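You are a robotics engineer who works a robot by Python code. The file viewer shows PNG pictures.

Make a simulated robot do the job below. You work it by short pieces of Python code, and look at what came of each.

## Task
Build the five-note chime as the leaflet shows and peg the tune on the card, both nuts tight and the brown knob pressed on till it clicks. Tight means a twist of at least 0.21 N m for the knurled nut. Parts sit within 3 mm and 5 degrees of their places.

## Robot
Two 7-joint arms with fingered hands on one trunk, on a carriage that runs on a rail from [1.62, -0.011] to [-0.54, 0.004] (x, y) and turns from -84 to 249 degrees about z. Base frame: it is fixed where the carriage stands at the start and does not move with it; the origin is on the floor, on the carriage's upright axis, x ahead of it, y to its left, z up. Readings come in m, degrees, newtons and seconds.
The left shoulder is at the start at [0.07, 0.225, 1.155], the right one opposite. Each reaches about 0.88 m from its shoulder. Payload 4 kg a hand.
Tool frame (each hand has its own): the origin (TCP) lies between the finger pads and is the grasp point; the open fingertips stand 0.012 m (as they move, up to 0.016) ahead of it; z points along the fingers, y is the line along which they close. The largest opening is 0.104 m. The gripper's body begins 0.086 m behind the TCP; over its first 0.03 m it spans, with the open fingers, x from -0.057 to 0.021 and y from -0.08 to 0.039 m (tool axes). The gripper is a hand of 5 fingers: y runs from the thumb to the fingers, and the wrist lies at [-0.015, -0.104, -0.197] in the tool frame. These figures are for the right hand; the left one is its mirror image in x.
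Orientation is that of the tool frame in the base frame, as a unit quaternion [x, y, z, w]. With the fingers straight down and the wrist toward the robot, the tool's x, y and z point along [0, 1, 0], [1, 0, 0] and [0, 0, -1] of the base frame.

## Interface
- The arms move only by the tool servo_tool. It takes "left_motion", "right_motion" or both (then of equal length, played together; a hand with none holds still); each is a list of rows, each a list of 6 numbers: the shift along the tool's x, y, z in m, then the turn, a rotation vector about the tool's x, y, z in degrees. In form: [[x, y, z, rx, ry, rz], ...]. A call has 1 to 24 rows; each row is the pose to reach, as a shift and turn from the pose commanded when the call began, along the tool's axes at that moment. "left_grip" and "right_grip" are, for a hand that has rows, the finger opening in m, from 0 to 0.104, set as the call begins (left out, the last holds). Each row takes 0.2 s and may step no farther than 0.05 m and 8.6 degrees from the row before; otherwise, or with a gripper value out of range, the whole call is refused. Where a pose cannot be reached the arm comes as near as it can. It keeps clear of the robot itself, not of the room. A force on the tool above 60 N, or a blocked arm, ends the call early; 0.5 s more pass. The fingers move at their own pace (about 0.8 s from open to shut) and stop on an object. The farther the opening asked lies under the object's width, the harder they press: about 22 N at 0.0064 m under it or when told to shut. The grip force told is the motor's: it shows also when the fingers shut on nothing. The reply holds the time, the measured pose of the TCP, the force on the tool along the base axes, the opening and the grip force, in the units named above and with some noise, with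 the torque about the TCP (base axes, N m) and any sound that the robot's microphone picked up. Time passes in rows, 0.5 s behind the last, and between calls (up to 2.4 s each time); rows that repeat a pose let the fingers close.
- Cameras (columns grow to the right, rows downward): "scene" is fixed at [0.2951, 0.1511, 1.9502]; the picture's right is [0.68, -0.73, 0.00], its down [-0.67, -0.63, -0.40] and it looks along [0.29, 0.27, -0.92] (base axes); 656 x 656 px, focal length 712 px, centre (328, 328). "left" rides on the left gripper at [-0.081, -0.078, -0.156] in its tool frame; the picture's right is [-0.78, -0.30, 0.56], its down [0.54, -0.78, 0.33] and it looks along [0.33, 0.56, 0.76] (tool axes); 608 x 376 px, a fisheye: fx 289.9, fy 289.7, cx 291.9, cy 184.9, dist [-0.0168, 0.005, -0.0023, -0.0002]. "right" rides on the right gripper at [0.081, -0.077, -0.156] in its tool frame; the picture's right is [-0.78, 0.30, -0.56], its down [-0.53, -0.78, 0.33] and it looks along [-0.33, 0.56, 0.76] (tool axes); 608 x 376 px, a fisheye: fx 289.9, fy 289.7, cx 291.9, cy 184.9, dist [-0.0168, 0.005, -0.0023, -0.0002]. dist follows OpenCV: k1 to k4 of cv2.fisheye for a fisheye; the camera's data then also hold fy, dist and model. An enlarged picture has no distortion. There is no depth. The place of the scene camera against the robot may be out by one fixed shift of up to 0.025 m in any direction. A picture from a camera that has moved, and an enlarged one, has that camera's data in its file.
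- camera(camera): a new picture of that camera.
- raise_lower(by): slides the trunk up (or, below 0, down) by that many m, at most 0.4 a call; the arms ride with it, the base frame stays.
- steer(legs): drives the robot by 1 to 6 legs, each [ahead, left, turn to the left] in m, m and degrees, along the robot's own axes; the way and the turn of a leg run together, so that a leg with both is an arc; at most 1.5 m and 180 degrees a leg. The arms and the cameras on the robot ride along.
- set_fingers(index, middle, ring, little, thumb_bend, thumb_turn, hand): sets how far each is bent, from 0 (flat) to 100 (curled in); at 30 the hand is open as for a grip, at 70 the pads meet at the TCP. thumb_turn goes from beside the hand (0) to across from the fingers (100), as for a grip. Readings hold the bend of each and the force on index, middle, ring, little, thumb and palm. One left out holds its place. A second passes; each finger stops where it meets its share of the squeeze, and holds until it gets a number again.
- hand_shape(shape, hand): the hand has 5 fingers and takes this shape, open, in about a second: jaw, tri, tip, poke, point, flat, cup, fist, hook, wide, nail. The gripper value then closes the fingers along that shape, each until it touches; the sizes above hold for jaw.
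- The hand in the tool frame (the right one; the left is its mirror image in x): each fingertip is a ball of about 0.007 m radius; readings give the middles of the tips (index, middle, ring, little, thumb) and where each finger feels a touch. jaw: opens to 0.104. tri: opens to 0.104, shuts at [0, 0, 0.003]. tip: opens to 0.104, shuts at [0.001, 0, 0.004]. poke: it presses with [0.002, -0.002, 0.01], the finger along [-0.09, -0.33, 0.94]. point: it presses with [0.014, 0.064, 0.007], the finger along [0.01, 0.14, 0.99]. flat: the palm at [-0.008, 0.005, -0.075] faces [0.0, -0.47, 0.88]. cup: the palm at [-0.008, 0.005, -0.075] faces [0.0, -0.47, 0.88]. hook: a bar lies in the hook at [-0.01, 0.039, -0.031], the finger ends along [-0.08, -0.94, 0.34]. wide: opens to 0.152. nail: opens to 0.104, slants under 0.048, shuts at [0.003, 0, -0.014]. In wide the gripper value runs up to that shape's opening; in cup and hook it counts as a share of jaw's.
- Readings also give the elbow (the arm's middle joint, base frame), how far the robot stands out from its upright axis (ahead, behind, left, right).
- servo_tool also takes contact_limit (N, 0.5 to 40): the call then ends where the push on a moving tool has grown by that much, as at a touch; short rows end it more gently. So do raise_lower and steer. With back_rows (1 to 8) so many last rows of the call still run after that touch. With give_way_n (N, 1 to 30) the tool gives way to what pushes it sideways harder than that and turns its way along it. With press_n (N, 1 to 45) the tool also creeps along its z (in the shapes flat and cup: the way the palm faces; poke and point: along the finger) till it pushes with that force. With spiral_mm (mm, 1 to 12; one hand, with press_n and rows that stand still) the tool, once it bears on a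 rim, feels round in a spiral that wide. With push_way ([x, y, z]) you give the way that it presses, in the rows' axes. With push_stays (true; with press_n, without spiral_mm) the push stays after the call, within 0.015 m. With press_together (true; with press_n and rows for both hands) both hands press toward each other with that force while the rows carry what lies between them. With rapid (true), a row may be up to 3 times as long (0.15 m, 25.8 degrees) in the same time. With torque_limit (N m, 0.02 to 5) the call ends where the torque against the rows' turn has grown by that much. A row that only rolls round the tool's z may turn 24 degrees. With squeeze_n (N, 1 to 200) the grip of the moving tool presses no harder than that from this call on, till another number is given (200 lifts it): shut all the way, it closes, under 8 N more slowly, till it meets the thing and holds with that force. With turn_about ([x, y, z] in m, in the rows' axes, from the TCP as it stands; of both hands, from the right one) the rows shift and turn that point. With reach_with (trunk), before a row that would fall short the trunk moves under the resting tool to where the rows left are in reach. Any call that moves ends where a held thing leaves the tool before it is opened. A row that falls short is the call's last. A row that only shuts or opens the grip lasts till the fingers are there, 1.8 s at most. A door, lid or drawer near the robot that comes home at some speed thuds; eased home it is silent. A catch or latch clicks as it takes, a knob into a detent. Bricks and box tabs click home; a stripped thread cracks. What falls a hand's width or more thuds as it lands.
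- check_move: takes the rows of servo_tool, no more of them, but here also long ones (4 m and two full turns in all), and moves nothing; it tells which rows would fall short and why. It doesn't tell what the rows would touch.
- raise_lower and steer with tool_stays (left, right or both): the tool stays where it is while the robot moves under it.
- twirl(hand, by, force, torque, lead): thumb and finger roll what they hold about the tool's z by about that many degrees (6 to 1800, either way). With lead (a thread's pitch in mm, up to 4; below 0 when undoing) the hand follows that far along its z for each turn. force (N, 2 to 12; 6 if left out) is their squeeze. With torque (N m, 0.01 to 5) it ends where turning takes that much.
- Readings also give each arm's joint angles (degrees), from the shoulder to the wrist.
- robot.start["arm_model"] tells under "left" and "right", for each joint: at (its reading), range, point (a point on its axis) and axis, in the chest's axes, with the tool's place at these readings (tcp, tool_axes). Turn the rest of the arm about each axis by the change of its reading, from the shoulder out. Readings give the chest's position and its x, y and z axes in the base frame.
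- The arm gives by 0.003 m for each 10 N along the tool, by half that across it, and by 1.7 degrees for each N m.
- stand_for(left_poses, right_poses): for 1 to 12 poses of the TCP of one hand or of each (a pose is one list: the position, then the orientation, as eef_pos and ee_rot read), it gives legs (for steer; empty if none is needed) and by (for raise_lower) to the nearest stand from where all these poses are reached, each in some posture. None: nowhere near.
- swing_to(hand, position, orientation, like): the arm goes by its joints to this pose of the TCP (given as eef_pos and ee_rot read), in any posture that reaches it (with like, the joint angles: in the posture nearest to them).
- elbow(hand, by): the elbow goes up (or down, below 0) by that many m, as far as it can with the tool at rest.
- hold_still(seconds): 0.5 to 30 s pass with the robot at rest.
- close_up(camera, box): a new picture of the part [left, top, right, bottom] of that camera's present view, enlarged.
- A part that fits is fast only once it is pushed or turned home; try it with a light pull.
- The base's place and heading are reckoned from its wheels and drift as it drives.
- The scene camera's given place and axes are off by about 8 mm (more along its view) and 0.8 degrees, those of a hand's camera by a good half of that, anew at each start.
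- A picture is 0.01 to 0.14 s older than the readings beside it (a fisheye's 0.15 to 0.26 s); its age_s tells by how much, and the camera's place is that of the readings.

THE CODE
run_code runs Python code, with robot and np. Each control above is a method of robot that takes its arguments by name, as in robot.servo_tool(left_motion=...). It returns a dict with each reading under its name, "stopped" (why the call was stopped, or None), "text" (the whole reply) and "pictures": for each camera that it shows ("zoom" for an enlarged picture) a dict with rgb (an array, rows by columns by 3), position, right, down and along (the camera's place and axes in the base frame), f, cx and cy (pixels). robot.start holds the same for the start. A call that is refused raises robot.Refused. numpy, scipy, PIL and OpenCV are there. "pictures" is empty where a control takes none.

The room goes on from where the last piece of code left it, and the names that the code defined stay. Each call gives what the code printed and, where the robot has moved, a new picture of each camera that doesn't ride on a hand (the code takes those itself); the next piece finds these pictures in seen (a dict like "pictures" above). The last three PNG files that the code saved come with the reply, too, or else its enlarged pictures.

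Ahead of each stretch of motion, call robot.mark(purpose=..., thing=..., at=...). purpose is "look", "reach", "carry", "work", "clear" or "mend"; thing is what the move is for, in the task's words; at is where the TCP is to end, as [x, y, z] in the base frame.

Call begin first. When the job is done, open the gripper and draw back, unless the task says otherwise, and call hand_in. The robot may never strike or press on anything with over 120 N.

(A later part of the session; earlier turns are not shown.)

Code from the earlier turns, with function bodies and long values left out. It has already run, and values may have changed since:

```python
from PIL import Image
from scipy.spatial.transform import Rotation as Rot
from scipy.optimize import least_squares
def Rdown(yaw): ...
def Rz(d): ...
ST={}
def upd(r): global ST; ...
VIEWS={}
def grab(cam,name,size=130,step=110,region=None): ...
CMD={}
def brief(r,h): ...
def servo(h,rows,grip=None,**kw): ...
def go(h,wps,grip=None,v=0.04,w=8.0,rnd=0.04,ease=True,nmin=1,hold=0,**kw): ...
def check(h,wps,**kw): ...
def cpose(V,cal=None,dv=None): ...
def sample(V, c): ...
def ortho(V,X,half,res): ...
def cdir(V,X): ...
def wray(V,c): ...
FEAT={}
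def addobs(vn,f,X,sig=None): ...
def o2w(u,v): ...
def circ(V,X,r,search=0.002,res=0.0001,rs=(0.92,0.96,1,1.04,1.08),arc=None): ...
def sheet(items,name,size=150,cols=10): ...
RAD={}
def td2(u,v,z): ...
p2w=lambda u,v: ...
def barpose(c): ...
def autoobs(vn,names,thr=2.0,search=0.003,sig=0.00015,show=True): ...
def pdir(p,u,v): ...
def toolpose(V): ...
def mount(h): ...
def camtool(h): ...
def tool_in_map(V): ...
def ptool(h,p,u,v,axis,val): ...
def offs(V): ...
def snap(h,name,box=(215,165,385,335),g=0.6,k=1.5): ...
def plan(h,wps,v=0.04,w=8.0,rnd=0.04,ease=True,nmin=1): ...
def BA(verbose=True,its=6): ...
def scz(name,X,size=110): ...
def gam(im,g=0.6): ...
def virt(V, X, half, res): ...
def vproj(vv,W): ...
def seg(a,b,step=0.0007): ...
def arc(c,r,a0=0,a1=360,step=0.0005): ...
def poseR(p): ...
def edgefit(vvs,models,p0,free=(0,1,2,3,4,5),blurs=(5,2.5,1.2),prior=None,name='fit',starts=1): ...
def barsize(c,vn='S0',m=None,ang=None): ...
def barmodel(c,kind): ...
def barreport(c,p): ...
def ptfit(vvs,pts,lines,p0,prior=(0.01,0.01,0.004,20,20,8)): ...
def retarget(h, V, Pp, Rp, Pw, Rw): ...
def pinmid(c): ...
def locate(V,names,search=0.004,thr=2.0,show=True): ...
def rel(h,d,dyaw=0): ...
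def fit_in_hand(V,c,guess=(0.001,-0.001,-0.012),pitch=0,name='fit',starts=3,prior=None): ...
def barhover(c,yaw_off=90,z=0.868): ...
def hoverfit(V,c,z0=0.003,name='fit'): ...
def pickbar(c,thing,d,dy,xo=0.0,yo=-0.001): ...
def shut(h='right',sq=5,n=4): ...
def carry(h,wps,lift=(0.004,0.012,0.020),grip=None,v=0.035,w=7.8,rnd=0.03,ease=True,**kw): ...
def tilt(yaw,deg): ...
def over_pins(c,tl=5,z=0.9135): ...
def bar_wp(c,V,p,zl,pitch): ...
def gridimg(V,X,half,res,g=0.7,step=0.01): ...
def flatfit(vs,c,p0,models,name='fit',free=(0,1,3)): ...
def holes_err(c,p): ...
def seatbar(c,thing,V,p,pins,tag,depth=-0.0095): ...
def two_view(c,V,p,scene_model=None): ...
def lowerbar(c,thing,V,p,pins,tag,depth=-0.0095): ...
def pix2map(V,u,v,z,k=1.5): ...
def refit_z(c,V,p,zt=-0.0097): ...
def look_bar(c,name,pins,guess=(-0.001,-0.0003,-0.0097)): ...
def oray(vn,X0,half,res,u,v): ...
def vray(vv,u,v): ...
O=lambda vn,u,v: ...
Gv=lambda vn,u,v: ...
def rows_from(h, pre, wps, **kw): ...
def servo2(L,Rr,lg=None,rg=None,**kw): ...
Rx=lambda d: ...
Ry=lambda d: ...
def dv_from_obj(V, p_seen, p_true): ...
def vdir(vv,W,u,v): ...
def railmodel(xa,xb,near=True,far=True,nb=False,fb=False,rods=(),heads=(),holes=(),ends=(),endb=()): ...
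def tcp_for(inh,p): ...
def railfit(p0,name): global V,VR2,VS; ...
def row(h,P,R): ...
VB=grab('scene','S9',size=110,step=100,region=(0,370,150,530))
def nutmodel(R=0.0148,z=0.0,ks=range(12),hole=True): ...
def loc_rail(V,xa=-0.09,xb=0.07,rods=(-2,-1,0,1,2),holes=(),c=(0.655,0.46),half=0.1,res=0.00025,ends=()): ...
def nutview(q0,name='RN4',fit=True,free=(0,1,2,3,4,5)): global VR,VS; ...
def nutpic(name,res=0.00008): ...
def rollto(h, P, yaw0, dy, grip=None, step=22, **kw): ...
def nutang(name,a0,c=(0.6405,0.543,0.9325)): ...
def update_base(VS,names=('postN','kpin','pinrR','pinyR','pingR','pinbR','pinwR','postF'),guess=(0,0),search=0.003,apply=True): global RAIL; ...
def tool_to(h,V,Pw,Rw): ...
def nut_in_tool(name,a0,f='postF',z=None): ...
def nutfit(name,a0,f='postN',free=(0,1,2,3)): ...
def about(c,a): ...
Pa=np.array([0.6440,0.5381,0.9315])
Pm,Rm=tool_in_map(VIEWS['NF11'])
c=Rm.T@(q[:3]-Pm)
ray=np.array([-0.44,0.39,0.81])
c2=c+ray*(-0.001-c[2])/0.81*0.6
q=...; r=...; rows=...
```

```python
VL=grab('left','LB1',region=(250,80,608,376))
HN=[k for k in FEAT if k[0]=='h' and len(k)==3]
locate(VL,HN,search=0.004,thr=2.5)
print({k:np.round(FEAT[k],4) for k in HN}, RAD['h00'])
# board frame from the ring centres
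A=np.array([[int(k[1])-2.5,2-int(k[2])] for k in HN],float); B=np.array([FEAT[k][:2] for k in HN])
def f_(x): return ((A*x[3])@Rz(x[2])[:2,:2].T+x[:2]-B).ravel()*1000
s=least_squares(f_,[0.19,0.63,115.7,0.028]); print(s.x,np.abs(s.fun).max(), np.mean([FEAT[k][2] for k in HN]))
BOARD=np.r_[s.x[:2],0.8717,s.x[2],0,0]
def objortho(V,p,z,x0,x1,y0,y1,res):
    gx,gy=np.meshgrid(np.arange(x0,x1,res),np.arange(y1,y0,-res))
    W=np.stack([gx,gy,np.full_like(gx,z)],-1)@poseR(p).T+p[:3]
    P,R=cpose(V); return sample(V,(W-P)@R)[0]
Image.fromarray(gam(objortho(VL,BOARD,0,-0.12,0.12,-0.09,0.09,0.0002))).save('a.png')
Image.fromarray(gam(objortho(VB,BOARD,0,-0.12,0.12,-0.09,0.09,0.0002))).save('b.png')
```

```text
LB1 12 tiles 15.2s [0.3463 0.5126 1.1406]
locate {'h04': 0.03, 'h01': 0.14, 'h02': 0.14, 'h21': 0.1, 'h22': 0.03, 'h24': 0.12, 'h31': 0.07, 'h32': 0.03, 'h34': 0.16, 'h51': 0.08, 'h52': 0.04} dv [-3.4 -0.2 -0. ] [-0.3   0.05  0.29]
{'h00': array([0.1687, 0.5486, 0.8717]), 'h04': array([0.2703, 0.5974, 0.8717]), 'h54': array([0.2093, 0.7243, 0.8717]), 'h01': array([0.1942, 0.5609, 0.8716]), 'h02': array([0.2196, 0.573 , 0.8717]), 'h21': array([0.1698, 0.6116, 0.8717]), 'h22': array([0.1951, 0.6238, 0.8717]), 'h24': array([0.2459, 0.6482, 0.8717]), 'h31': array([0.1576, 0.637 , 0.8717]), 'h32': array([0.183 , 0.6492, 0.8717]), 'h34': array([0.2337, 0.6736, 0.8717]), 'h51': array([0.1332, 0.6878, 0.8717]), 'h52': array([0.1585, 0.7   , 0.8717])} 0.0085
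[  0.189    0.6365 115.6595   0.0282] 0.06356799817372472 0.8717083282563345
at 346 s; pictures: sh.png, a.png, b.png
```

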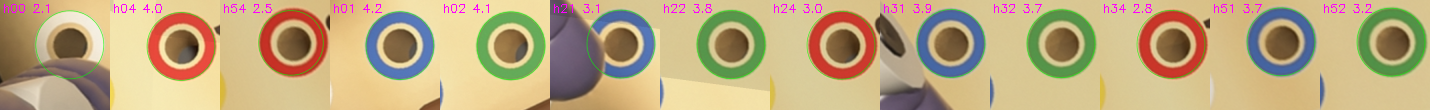

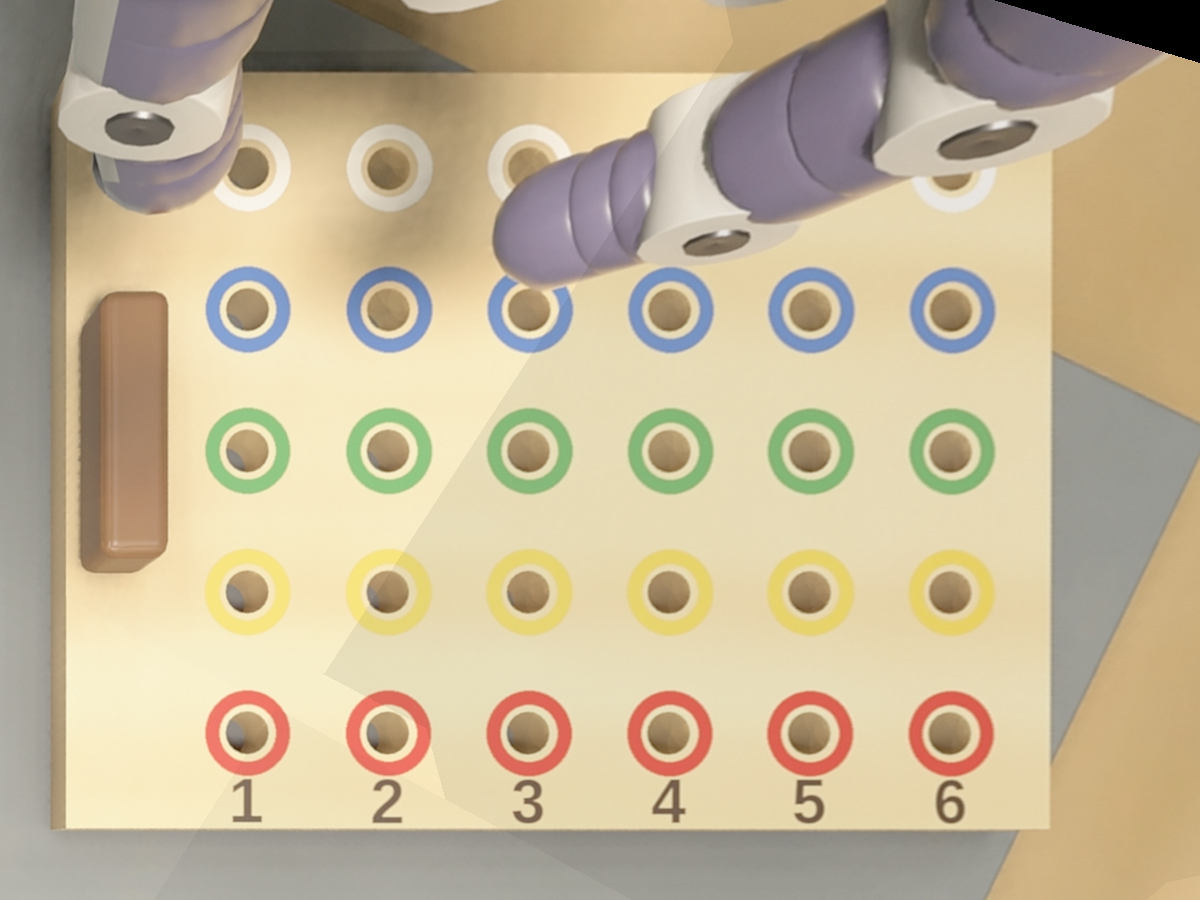

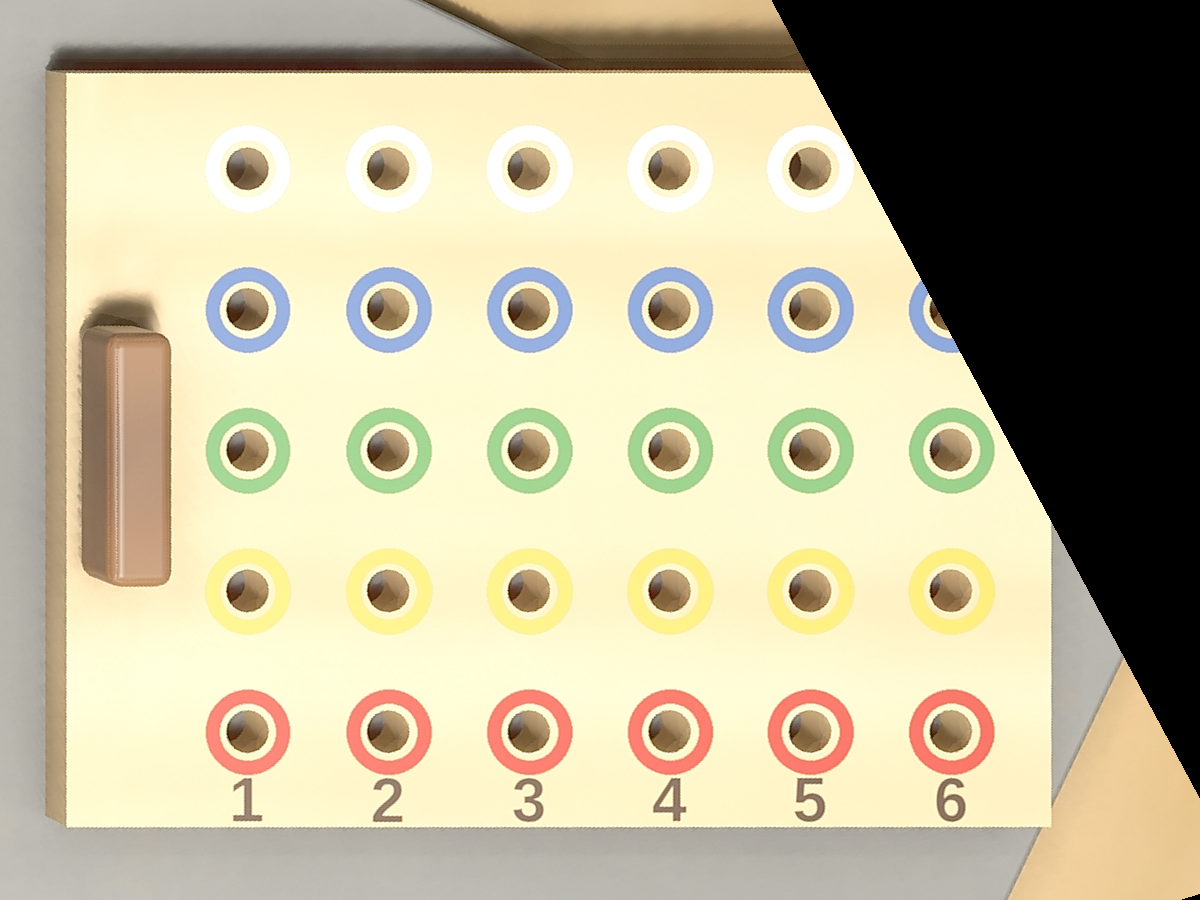

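```python
def toolray(V,uv,k=1.5,ti=0):
    t=V['tiles'][ti]; c=np.array([(uv[0]/k-t['cx'])/t['f'],(uv[1]/k-t['cy'])/t['f'],1.]); p,R=camtool(V['cam']); return p,R@c
def onx(V,uv,x):
    p,d=toolray(V,uv); return p+d*(x-p[0])/d[0]
print('thumb IP pin, tip shape open 44',onx(VIEWS['NF10'],(355,862),0.009),'tip',VIEWS['NF10']['st']['right_fingertips'][4])
print('thumb IP pin, tri open 42',onx(VIEWS['NF8'],(358,840),0.009),'tip',VIEWS['NF8']['st']['right_fingertips'][4])
print('thumb IP pin closed',onx(VIEWS['NF4'],(392,710),0.0095),'tip',VIEWS['NF4']['st']['right_fingertips'][4])
print('index DIP closed',onx(VIEWS['NF4'],(560,58),0.009),'tip',VIEWS['NF4']['st']['right_fingertips'][0])
# frame inside size
vv=ortho(VIEWS['S11'],[0.517,0.44,0.8955],(0.115,0.09),0.0002)[0]
Image.fromarray(gam(vv)).save('a.png'); print(vv.shape)
```

```text
thumb IP pin, tip shape open 44 [ 0.009  -0.039  -0.0187] tip [0.0, -0.0295, 0.0026]
thumb IP pin, tri open 42 [ 0.009  -0.0376 -0.0181] tip [0.0002, -0.0284, 0.003]
thumb IP pin closed [ 0.0095 -0.029  -0.0177] tip [0.0008, -0.018, 0.0032]
index DIP closed [ 0.009   0.0283 -0.0076] tip [0.001, 0.0173, 0.0037]
(901, 1151, 3)
at 346 s; pictures: a.png
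```

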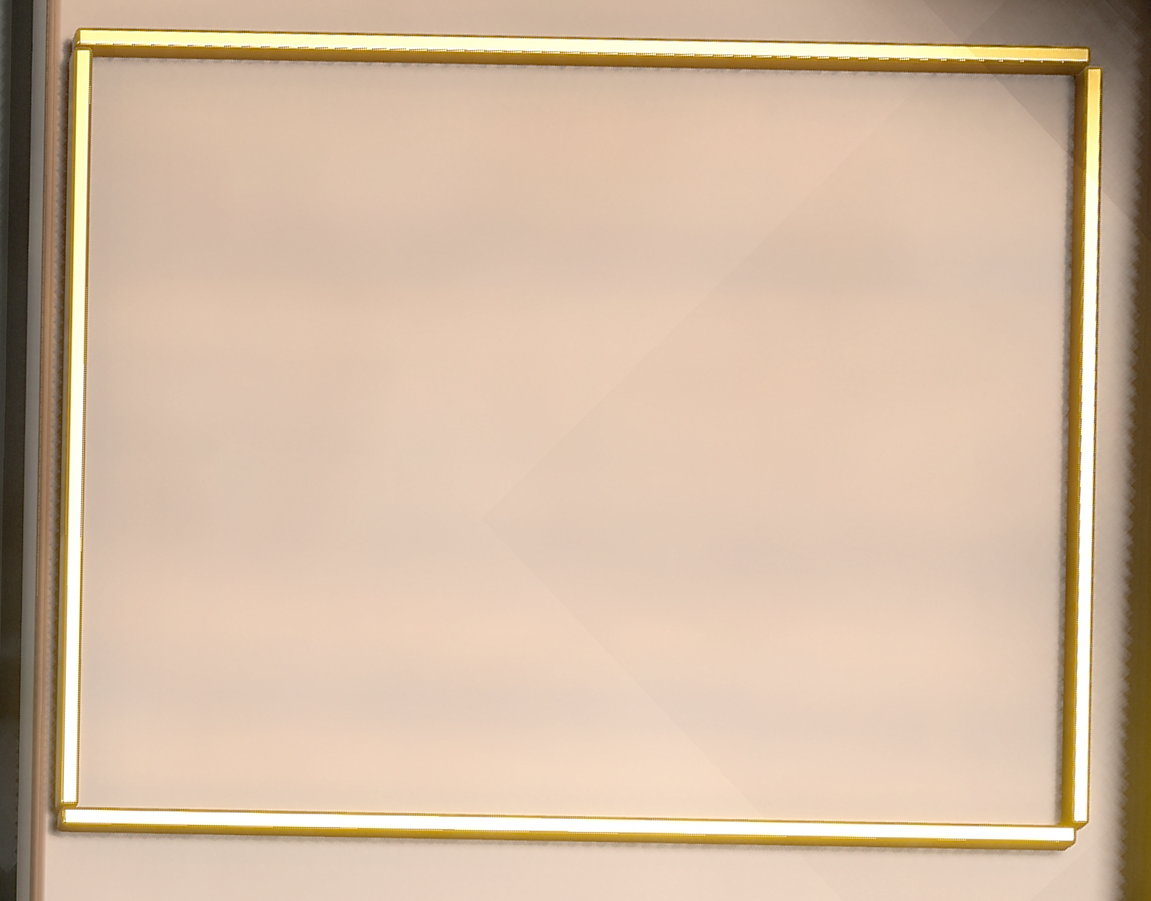

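```python
robot.mark(purpose='reach',thing='peg board',at=[0.232,0.547,0.875])
r=upd(robot.hand_shape(shape='tri',hand='left')); print(r['left_fingertips'])
TH=26.0
def Rtilt(yaw,th): return Rdown(yaw)@Rx(th) if (Rdown(yaw)@Rx(th))[2,1]>0 else Rdown(yaw)@Rx(-th)
Rg=Rtilt(BOARD[3],TH); print(Rg)
mid_b=np.array([(-0.1068-0.0915)/2,0,0.0031])       # middle between the ball centres, board frame
mid_t=np.array([0,-0.0004,0.0036])
Pg=BOARD[:3]+poseR(BOARD)@mid_b-Rg@mid_t; print(Pg)
Pa,Ra=tool_to('left',VL,Pg,Rg); print(Pa)
FR=np.r_[0.5268,0.44275,0.9022,-1.04,0,0]
Rp=Rtilt(FR[3],TH); Pp=FR[:3]+poseR(FR)@mid_b-Rp@mid_t; print(Pp)
up=np.array([0,0,1.])
sv=CMD['left']
rows=list(plan('left',[(Pa+up*0.03,Ra),(Pa,Ra),(Pa+up*0.08,Ra),((Pa+Pp)/2+up*0.07,Rtilt(57,TH)),(Pp+up*0.05,Rp),(Pp,Rp)],v=0.08,w=14,ease=False,rnd=0.005)[0])
print(len(rows),robot.check_move(left_motion=[[float(x) for x in r_] for r_ in rows])['text'])
check('right',[((0.66,0.54,0.99),142),((0.76,0.56,1.02),150)])
```

```text
[[-0.0085, 0.0579, 0.0032], [0.0102, 0.0522, 0.0053], [0.0256, -0.0073, -0.0539], [0.0361, -0.009, -0.0604], [-0.0007, -0.0579, 0.0019]]
[[-0.9014 -0.3892 -0.1898]
 [-0.433   0.8102  0.3951]
 [ 0.      0.4384 -0.8988]]
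[0.2325 0.546  0.8782]
[0.2338 0.5483 0.8775]
[0.4264 0.4446 0.9087]
13 every row is in reach
left fingertips at the last pose, as now bent (base frame): [[0.481, 0.435, 0.933], [0.477, 0.453, 0.929], [0.399, 0.471, 0.954], [0.393, 0.482, 0.959], [0.377, 0.446, 0.882]]
8 every row is in reach
right fingertips at the last pose, as now bent (base frame): [[0.747, 0.566, 1.015], [0.768, 0.564, 1.078], [0.777, 0.578, 1.084], [0.784, 0.588, 1.09], [0.775, 0.547, 1.017]]
at 346 s; pictures: scene
```

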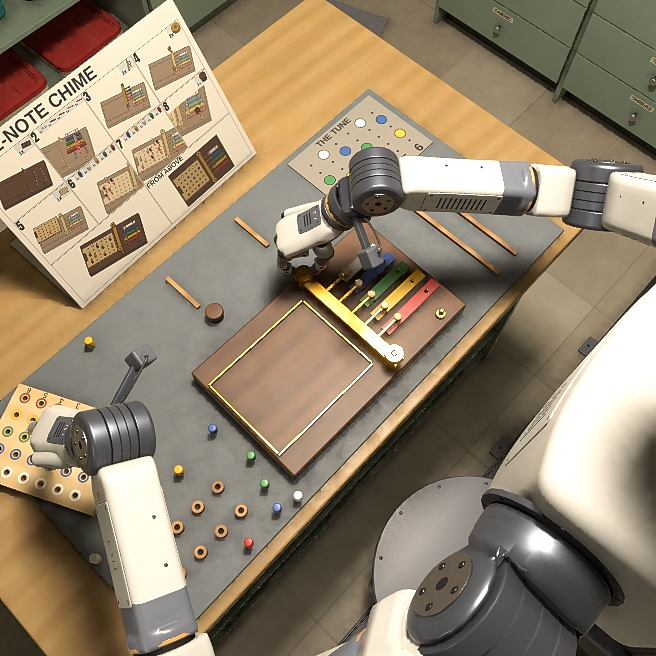

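```python
robot.mark(purpose='reach',thing='peg board',at=[float(x) for x in Pa])
Rr=[np.zeros(6),np.zeros(6)]+rows_from('right',(0.003,0.012,0.026),[((0.67,0.542,0.99),143),((0.76,0.56,1.02),150)],v=0.03,w=5,rnd=0.03)
L=rows_from('left',(),[(Pa+up*0.05,Ra),(Pa+up*0.02,Ra)],v=0.014,w=4.5,rnd=0.02)
print(len(L),len(Rr))
r=servo2(L,Rr,lg=0.025,rg=0.046)
print(r['left_fingertips'])
VL=grab('left','LB2',region=(250,80,500,330))
locate(VL,HN,search=0.004,thr=2.8)
Pm,Rm=tool_in_map(VL); print(Pm-Pg,Rot.from_matrix(Rm@Rg.T).as_rotvec(degrees=True))
p_=VL['full']; im=Image.fromarray(gam(p_['rgb'])); im=im.resize((im.width*2,im.height*2),Image.LANCZOS); im.save('left.png')
```

```text
12 14
t350.8 left pos [0.2357 0.5475 0.8974] yaw 115.40 tilt [23.47 10.97] F [0.1, 0.4, -0.6] T [0.0, 0.0, -0.03] open 0.026 gf 0.0 ff [0.0, 0.1, 0.1, 0.0, 0.1, 0.1] stop: None
   extra {"left joints allow a turn about the tool's z of": [70.0, -190.0], "right joints allow a turn about the tool's z of": [100.0, -160.0]}
t350.8 right pos [0.761  0.5602 1.0196] yaw 149.08 tilt [-0.07  0.36] F [1.2, -0.1, -0.4] T [-0.01, -0.02, -0.01] open 0.0481 gf 0.1 ff [0.1, 0.0, 0.1, 0.1, 0.0, 0.0] stop: None
   extra {"left joints allow a turn about the tool's z of": [70.0, -190.0], "right joints allow a turn about the tool's z of": [100.0, -160.0]}
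[[-0.0088, 0.0193, 0.0043], [0.0093, 0.0191, 0.004], [0.0249, -0.007, -0.0552], [0.0356, -0.0078, -0.0615], [-0.0001, -0.0202, 0.002]]
LB2 9 tiles 13.0s [0.3674 0.4582 1.003 ]
locate {'h04': 0.05, 'h54': 0.04, 'h22': 0.01, 'h24': 0.05, 'h32': 0.02, 'h34': 0.08, 'h51': 0.01, 'h52': 0.05} dv [-2.5 -1.  -0. ] [-0.01  0.06  0.27]
[-0.0001 -0.0002  0.0194] [ 0.1471 -0.1942 -0.0737]
at 351 s; pictures: scene, sh.png, left.png
```

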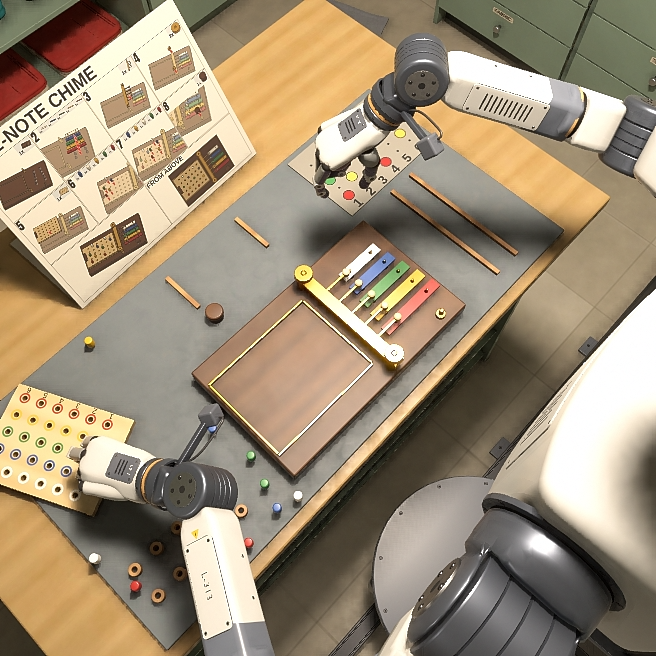

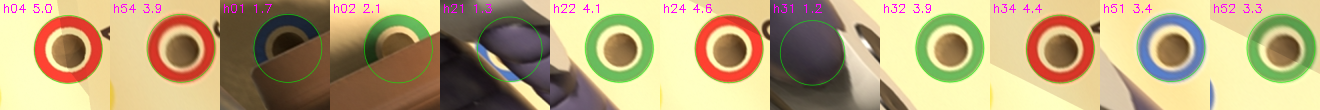

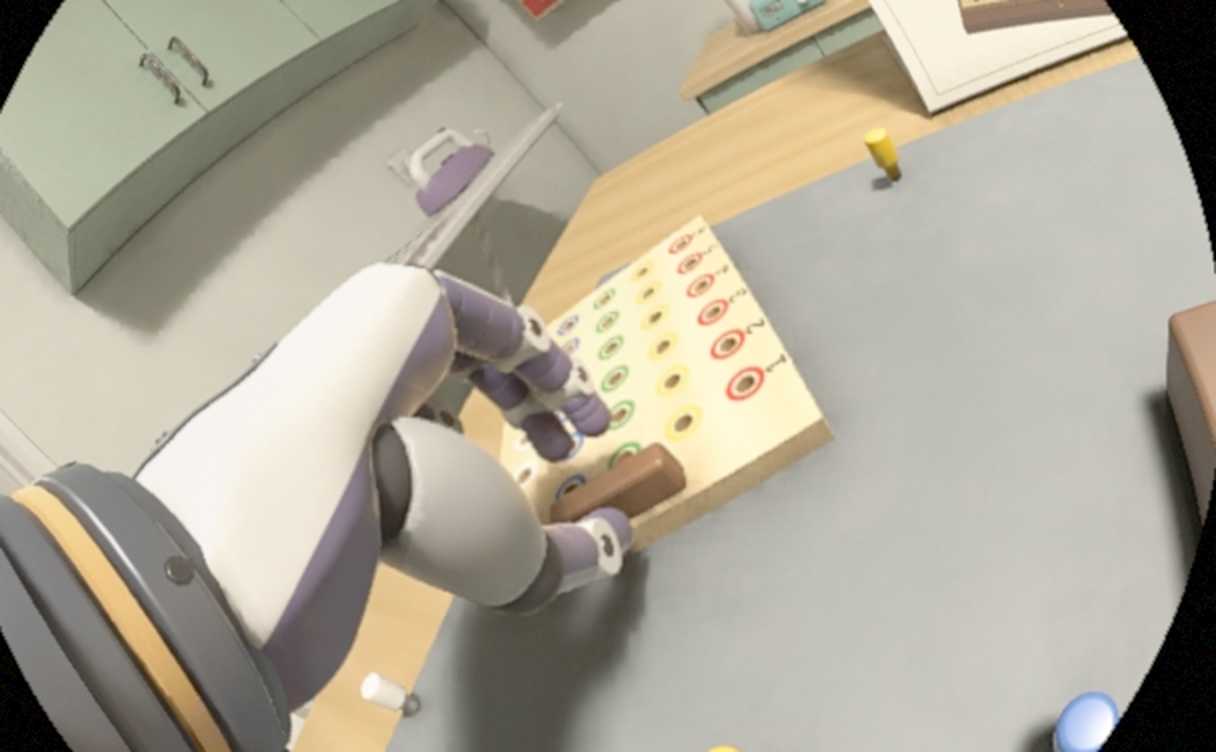

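```python
Pa,Ra=tool_to('left',VL,Pg-up*0.0006,Rg)
r=go('left',[(Pa,Ra)],v=0.005,w=3,contact_limit=3)
print(r['left_fingertips'])
v_=snap('left','LB3',[250,160,420,330]); v_['dv']=VL['dv']
locate(v_,['h04','h24','h34','h22','h32'],thr=2.8,show=False); Pm,Rm=tool_in_map(v_); print(Pm-Pg)
print([np.round(poseR(BOARD).T@(Pm+Rm@np.array(t)-BOARD[:3])*1000,1) for t in np.array(r['left_fingertips'])[[0,1,4]]])
```

```text
t353.1 left pos [0.2362 0.5485 0.8797] yaw 115.40 tilt [23.47 10.97] F [0.5, 0.9, 2.0] T [-0.01, -0.02, -0.03] open 0.0237 gf 0.1 ff [0.0, 0.1, 0.0, 0.0, 1.5, 0.0] stop: stopped in row 8 (left hand): the force on the tool changed by as much as was asked; the commanded pose now lies on the row's line, as far along as the tool got
   extra {'left_touch': [None, None, None, None, [-0.0041, -0.0234, 0.0118]], "left joints allow a turn about the tool's z of": [70.0, -260.0], 'stopped in row 8 (left hand)': "the force on the tool changed by as much as was asked; the commanded pose now lies on the row's line, as far along as the tool got"}
[[-0.0088, 0.0193, 0.0043], [0.0093, 0.0191, 0.004], [0.0249, -0.007, -0.0552], [0.0356, -0.0078, -0.0615], [0.0006, -0.0187, 0.0032]]
Traceback (most recent call last):
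  File "code140", line 5, in <module>
    locate(v_,['h04','h24','h34','h22','h32'],thr=2.8,show=False); Pm,Rm=tool_in_map(v_); print(Pm-Pg)
    ~~~~~~^^^^^^^^^^^^^^^^^^^^^^^^^^^^^^^^^^^^^^^^^^^^^^^^^^^^^^^
  File "code40", line 20, in locate
    s=least_squares(res,np.zeros(6),x_scale=0.001,loss='cauchy',f_scale=2.5); V['dv']=s.x
  File "code40", line 19, in res
    P,R=cpose(V,dv=x); return np.r_[(np.cross((F-P)@R,c)/0.00012).ravel(),x/np.array([.0015]*3+[.0025]*3)]
                                               ~^~
ValueError: operands could not be broadcast together with shapes (0,) (3,)
at 353 s; pictures: scene, snap.png
```

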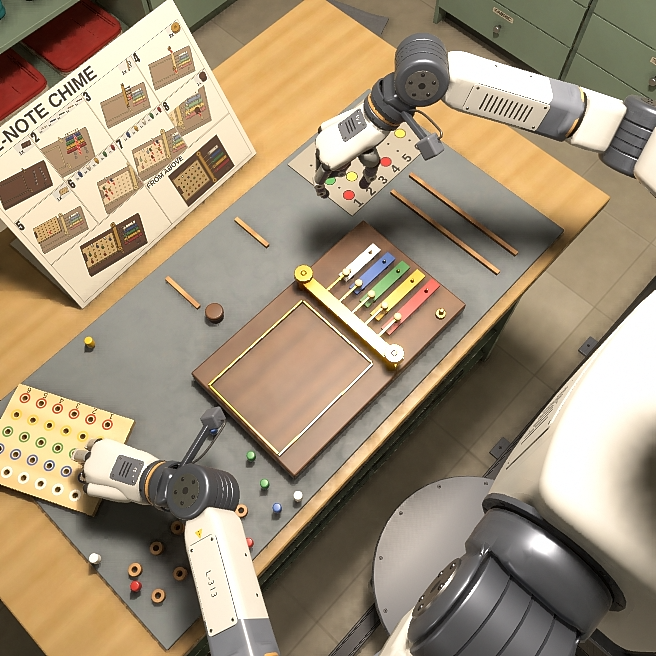

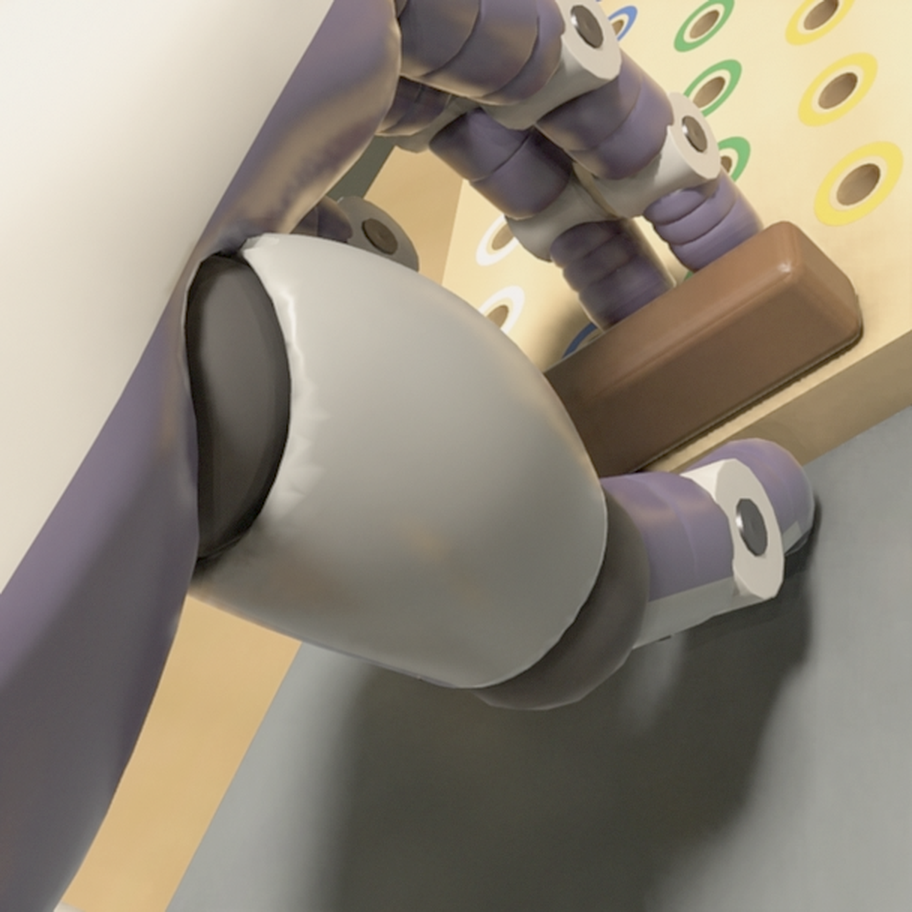

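```python
VL=grab('left','LB3',region=(280,80,420,240))
locate(VL,['h04','h24','h34','h54','h22','h32','h52'],thr=2.8,show=False); Pm,Rm=tool_in_map(VL); print(Pm-Pg)
print([np.round(poseR(BOARD).T@(Pm+Rm@np.array(t)-BOARD[:3])*1000,1) for t in np.array(r['left_fingertips'])[[0,1,4]]])
print(np.round(poseR(BOARD).T@(Pm+Rm@np.array(r['left_touch'][4])-BOARD[:3])*1000,1))
```

```text
LB3 4 tiles 6.6s [0.3687 0.458  0.9853]
locate {'h04': 0.05, 'h24': 0.02, 'h34': 0.02, 'h54': 0.06, 'h32': 0.01, 'h52': 0.04} dv [-2.5  0.  -0.3] [-0.14  0.01  0.2 ]
[0.0012 0.0005 0.0014]
[array([-81.2, -10.1,  12.5]), array([-81.5,   8. ,  12.6]), array([-115.9,   -0.7,   -3.2])]
[-116.3   -5.5  -13. ]
at 353 s; pictures: 832_zoom.png, 833_zoom.png, 834_zoom.png
```

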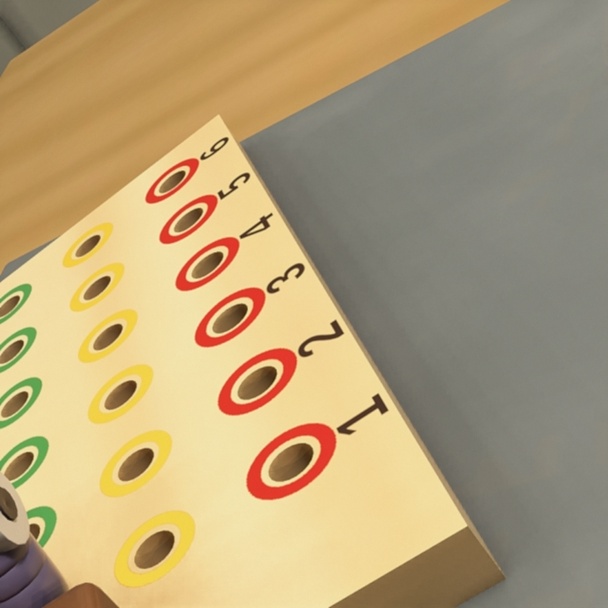

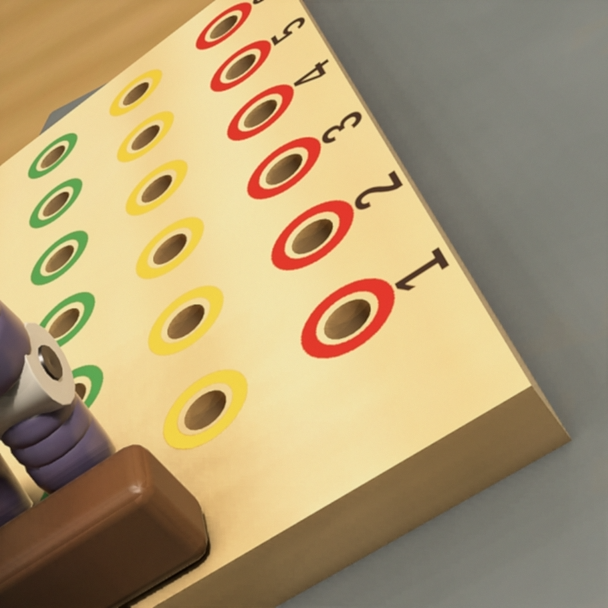

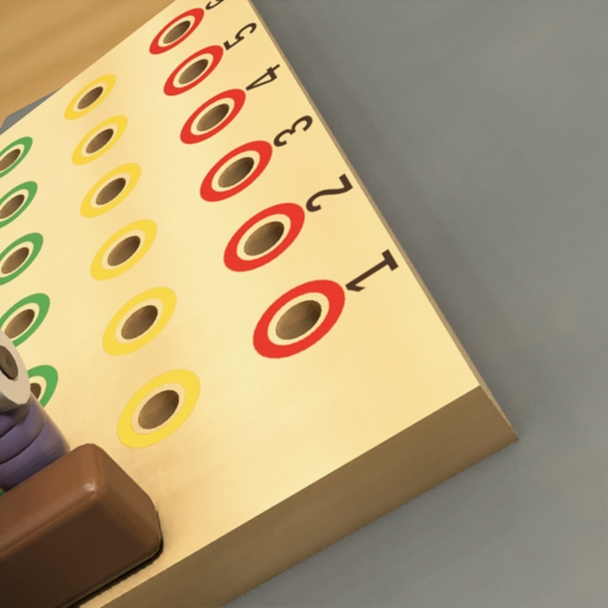

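```python
P0,R0=CMD['left']
rows=[row('left',P0-up*z,R0) for z in (0.0004,0.001,0.001,0.001)]
r=servo('left',rows,grip=0.0,squeeze_n=200)
print(r['left_fingertips'])
robot.mark(purpose='carry',thing='peg board',at=[float(x) for x in Pp])
P0,R0=CMD['left']
rows=[row('left',P0+up*z,R0) for z in (0.001,0.003,0.006,0.010,0.014,0.017,0.018)]
r=servo('left',rows)
print(r['left_fingertips'])
HOLE={f'h{c}{w_}':np.array([(c-2.5)*0.0282,(2-w_)*0.0282,0]) for c in range(6) for w_ in range(5)}
def boardfit(views,p0,names=None,search=0.004,thr=2.8,it=2,prior=(0.01,0.01,0.01,10,10,10)):
    p=np.array(p0,float)
    for k in range(it):
        obs=[];items=[]
        for V_ in views:
            Pc,Rc=cpose(V_)
            for f in (names or HOLE):
                if f[2] in '03': continue
                X=poseR(p)@HOLE[f]+p[:3]
                o=circ(V_,X,0.0085,search=search if k==0 else 0.002,res=0.00015,rs=(0.95,1,1.05))
                if o and o['score']>thr:
                    d=o['X']-Pc; obs.append((f,Pc,d/np.linalg.norm(d),0.00015)); items.append(('%s %.1f'%(f,o['score']),o['vis']))
        def f_(q):
            R=poseR(q); return np.r_[np.concatenate([np.cross(R@HOLE[f]+q[:3]-Pc,d)/s_ for f,Pc,d,s_ in obs]),(q-np.array(p0))/prior]
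        s=least_squares(f_,p,x_scale=[.001]*3+[1]*3,loss='cauchy',f_scale=2); p=s.x
    e=np.linalg.norm(s.fun[:-6].reshape(-1,3),axis=1)*0.15
    print('board',p[:3],np.round(p[3:],2),len(obs),'res',np.round(np.sort(e)[[len(e)//2,-1]],2)); sheet(items,'sh',size=90,cols=16)
    return p
VL2=grab('left','LB4',region=(280,80,420,260)); VL2['dv']=VL['dv']
p_=VL2['full']; im=Image.fromarray(gam(p_['rgb'])); im=im.resize((im.width*2,im.height*2),Image.LANCZOS); im.save('left.png')
```

```text
t354.6 left pos [0.2366 0.5478 0.8774] yaw 115.44 tilt [23.3  10.71] F [0.0, -0.7, 1.3] T [-0.09, -0.08, 0.01] open 0.013 gf 21.7 ff [10.1, 9.3, 0.1, 0.0, 19.7, 0.0] stop: None
   extra {'left_mean force': [0.11, -0.23, -0.06], 'left_touch': [[-0.0084, 0.0106, 0.0022], [0.0094, 0.0094, 0.0021], None, None, [0.0006, -0.0076, 0.0039]], 'right_mean force': [-0.09, -0.29, -0.07], "left joints allow a turn about the tool's z of": [70.0, -270.0]}
[[-0.0081, 0.0137, 0.003], [0.0086, 0.0143, 0.0041], [0.0255, -0.0072, -0.0619], [0.0358, -0.0078, -0.0672], [-0.0004, -0.0122, 0.0013]]
t356.3 left pos [0.2353 0.5483 0.8949] yaw 115.44 tilt [23.3  10.71] F [0.0, 0.5, -2.2] T [-0.2, -0.06, 0.03] open 0.013 gf 22.1 ff [10.9, 10.2, 0.0, 0.0, 21.0, 0.0] stop: None
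   extra {'left_touch': [[-0.0078, 0.0102, 0.0018], [0.0084, 0.0095, 0.002], None, None, [-0.0005, -0.0078, 0.0048]], "left joints allow a turn about the tool's z of": [70.0, -190.0]}
[[-0.0081, 0.0137, 0.003], [0.0086, 0.0143, 0.0041], [0.0245, -0.0039, -0.0661], [0.0368, -0.0053, -0.0707], [-0.0004, -0.0122, 0.0013]]
LB4 4 tiles 6.2s [0.3686 0.4589 1.0032]
at 356 s; pictures: scene, left.png
```

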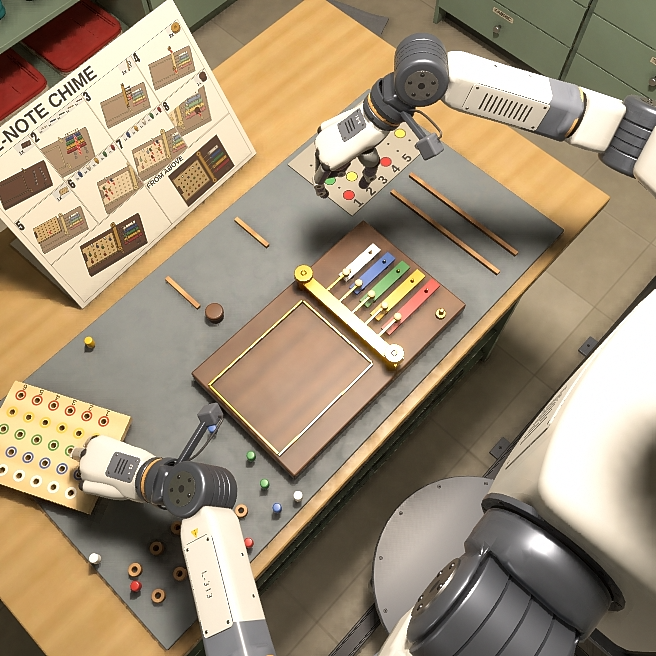

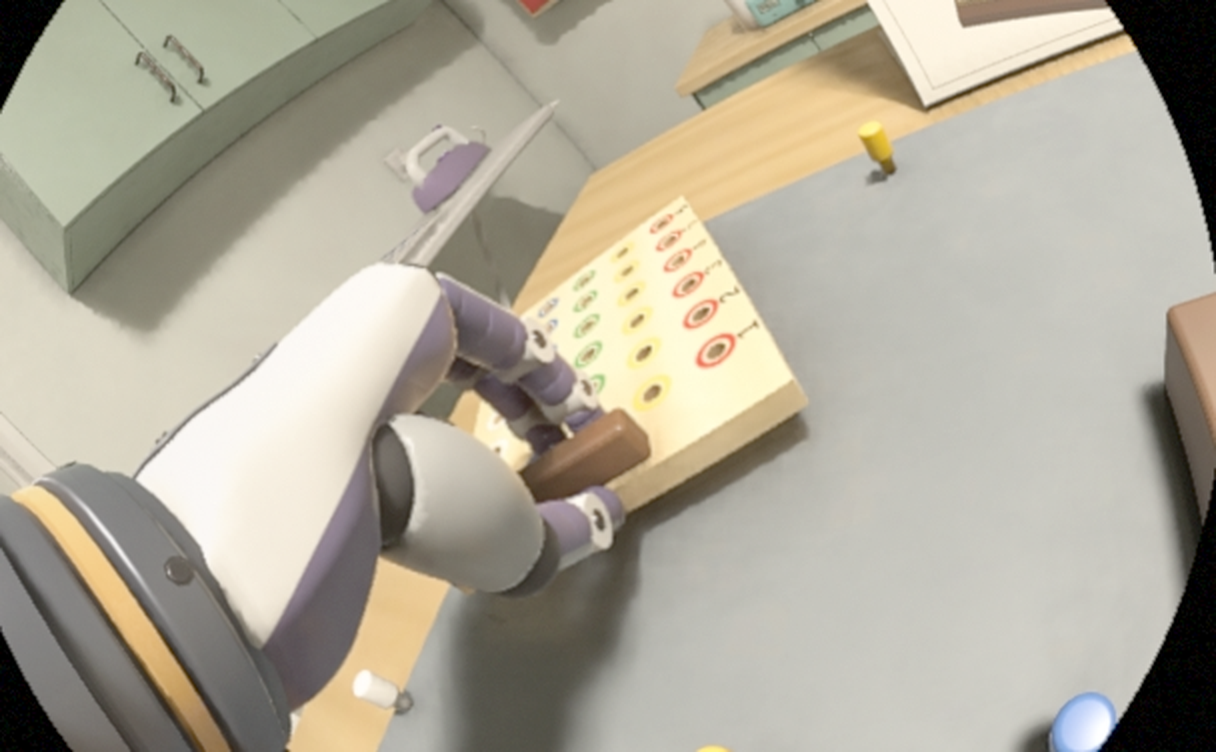

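```python
VB2=grab('scene','S14',size=110,step=100,region=(0,370,130,510)); VB2['dv']=VIEWS['S6']['dv']
p0=BOARD.copy(); p0[2]+=0.014; p0[4]=2
pb=boardfit([VL2,VB2],p0,search=0.008,it=3,thr=3.0)
Pm,Rm=tool_in_map(VL2); binh=(Rm.T@(pb[:3]-Pm),Rm.T@poseR(pb))
print('tips in board',[np.round(poseR(pb).T@(Pm+Rm@np.array(t)-pb[:3])*1000,1) for t in np.array(r['left_fingertips'])[[0,1,4]]])
print('corner z',[np.round((poseR(pb)@np.array([x,y,-0.0117])+pb[:3])[2],4) for x in (-0.1068,0.0902) for y in (-0.0755,0.0755)])
```

```text
S14 4 tiles 4.4s [0.2951 0.1511 1.9502]
board [0.189  0.6367 0.888 ] [115.71   1.35  -0.23] 23 res [0.36 0.9 ]
tips in board [array([-87. ,  -9.8,   9.8]), array([-85.9,   6.9,   9.1]), array([-110.8,   -2. ,   -0.5])]
corner z [np.float64(0.8791), np.float64(0.8785), np.float64(0.8745), np.float64(0.8739)]
at 356 s; pictures: sh.png
```

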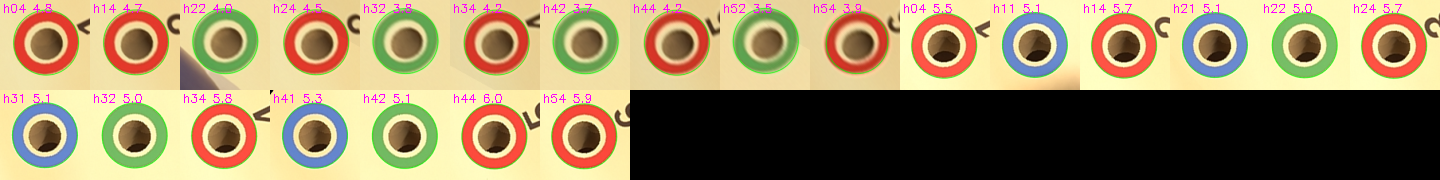

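```python
VS=grab('scene','S15',size=110,step=100,region=(190,210,470,480)); VS['dv']=VIEWS['S6']['dv']
old=FEAT['postN'].copy(),FEAT['postF'].copy()
update_base(VS,apply=True)
def framemodel(sides='NSEW',z=0):
    a,b,t=0.0996,0.0765,0.003; m=[]
    for d in (0,t):
        if 'N' in sides: m.append(seg((-a+0.003,b+d,z),(a-0.003,b+d,z)))
        if 'S' in sides: m.append(seg((-a+0.003,-b-d,z),(a-0.003,-b-d,z)))
        if 'E' in sides: m.append(seg((a+d,-b+0.003,z),(a+d,b-0.003,z)))
        if 'W' in sides: m.append(seg((-a-d,-b+0.003,z),(-a-d,b-0.003,z)))
    return np.vstack(m)
FRM=edgefit([virt(VS,[0.5185,0.443,0.8955],0.115,0.00022)],[framemodel()],np.r_[0.5185,0.4429,0.8955,-1.04,-0.35,0],free=(0,1,3),blurs=(2,1.2),name='a')
FR=np.r_[FRM[:2]+Rz(FRM[3])[:2,0]*0.0083,0.9022,FRM[3],0,0]; print(FR)
```

```text
S15 9 tiles 9.1s [0.2951 0.1511 1.9502]
base moved [ 0.08 -0.09 -0.  ] res [-0.08 -0.02  0.03 -0.01  0.01  0.05 -0.01 -0.02 -0.1   0.    0.03  0.02 -0.01  0.09  0.13 -0.11]
fit [0.5184 0.4428 0.8955] [-1.13 -0.35  0.  ] score 8.66
[ 0.5267  0.4427  0.9022 -1.1339  0.      0.    ]
at 356 s; pictures: sh.png, a.png
```

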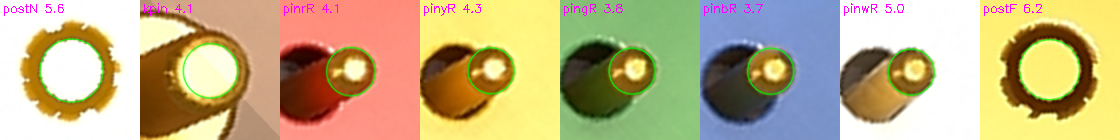

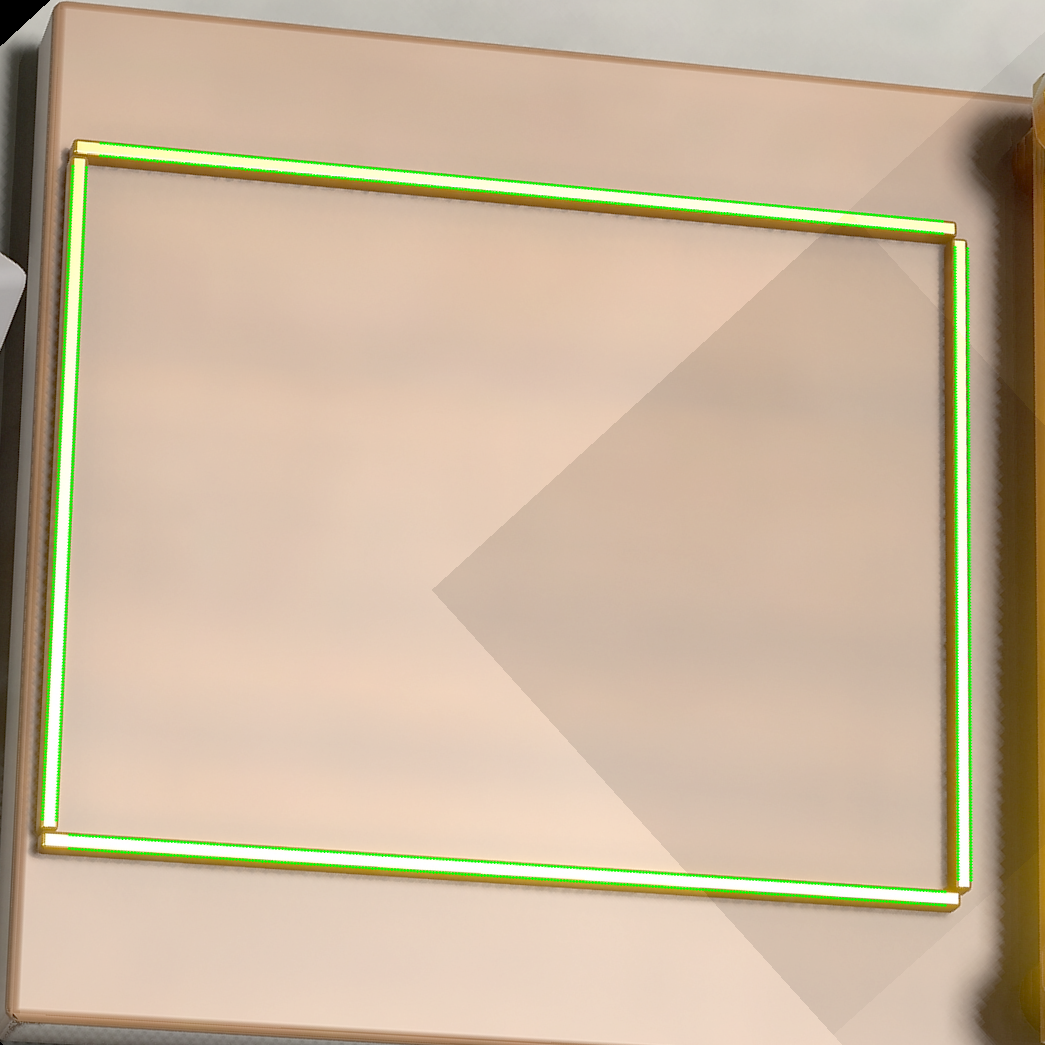

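```python
def sprof(n,a=4,b=5):
    sp=np.ones(n)
    for j in range(a): sp[j]=min(sp[j],(j+0.7)/(a+0.7))
    for j in range(b): sp[n-1-j]=min(sp[n-1-j],((j+0.45)/(b+0.45))**1.3)
    return np.cumsum(sp)/sp.sum()
def sm(x): x=np.clip(x,0,1); return x*x*(3-2*x)
hov=FR.copy(); hov[2]+=0.018
Rh=poseR(hov)@binh[1].T; Ph=hov[:3]-Rh@binh[0]; print(Ph)
P0,R0=CMD['left']; n=24
s_=np.r_[0,sprof(n-1)]; rv=Rot.from_matrix(Rh@R0.T).as_rotvec()
rows=[]
for k in range(n):
    P=P0+(Ph-P0)*s_[k]; P[2]=P0[2]+(0.958-P0[2])*sm((k+1)/6.5)+(Ph[2]-0.958)*sm((k-15)/8)
    rows.append(row('left',P,Rot.from_rotvec(rv*s_[k]).as_matrix()@R0))
d=np.diff(np.vstack([np.zeros(6),rows]),axis=0); print(np.linalg.norm(d[:,:3],axis=1).max(),np.linalg.norm(d[:,3:],axis=1).max())
c=robot.check_move(left_motion=[[float(x) for x in r_] for r_ in rows])['text']; print(c[:60])
if c.startswith('every'):
    r=servo('left',rows)
    print(r['left_fingertips'])
    for c in ['left','right']:
        p_=robot.camera(camera=c)['pictures'][c]
        im=Image.fromarray(gam(p_['rgb'])); im=im.resize((im.width*2,im.height*2),Image.LANCZOS); im.save(c+'.png')
```

```text
[0.4262 0.443  0.9264]
0.015621122238921759 6.568887261319397
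every row is in reach
left fingertips at the last pose, as n
t361.4 left pos [0.4269 0.4422 0.9254] yaw -1.41 tilt [ -0.33 -26.65] F [0.3, -0.1, -2.6] T [0.0, 0.18, 0.04] open 0.0129 gf 22.3 ff [10.6, 10.5, 0.0, 0.0, 20.9, 0.0] stop: None
   extra {'left_touch': [[-0.0088, 0.0104, 0.002], [0.0086, 0.0101, 0.0019], None, None, [0.0003, -0.0077, 0.0043]], "left joints allow a turn about the tool's z of": [240.0, -220.0]}
[[-0.0093, 0.0143, 0.0038], [0.0088, 0.0148, 0.0034], [0.0245, -0.0039, -0.0661], [0.0368, -0.0053, -0.0707], [-0.0004, -0.0122, 0.0013]]
at 361 s; pictures: scene, left.png, right.png
```

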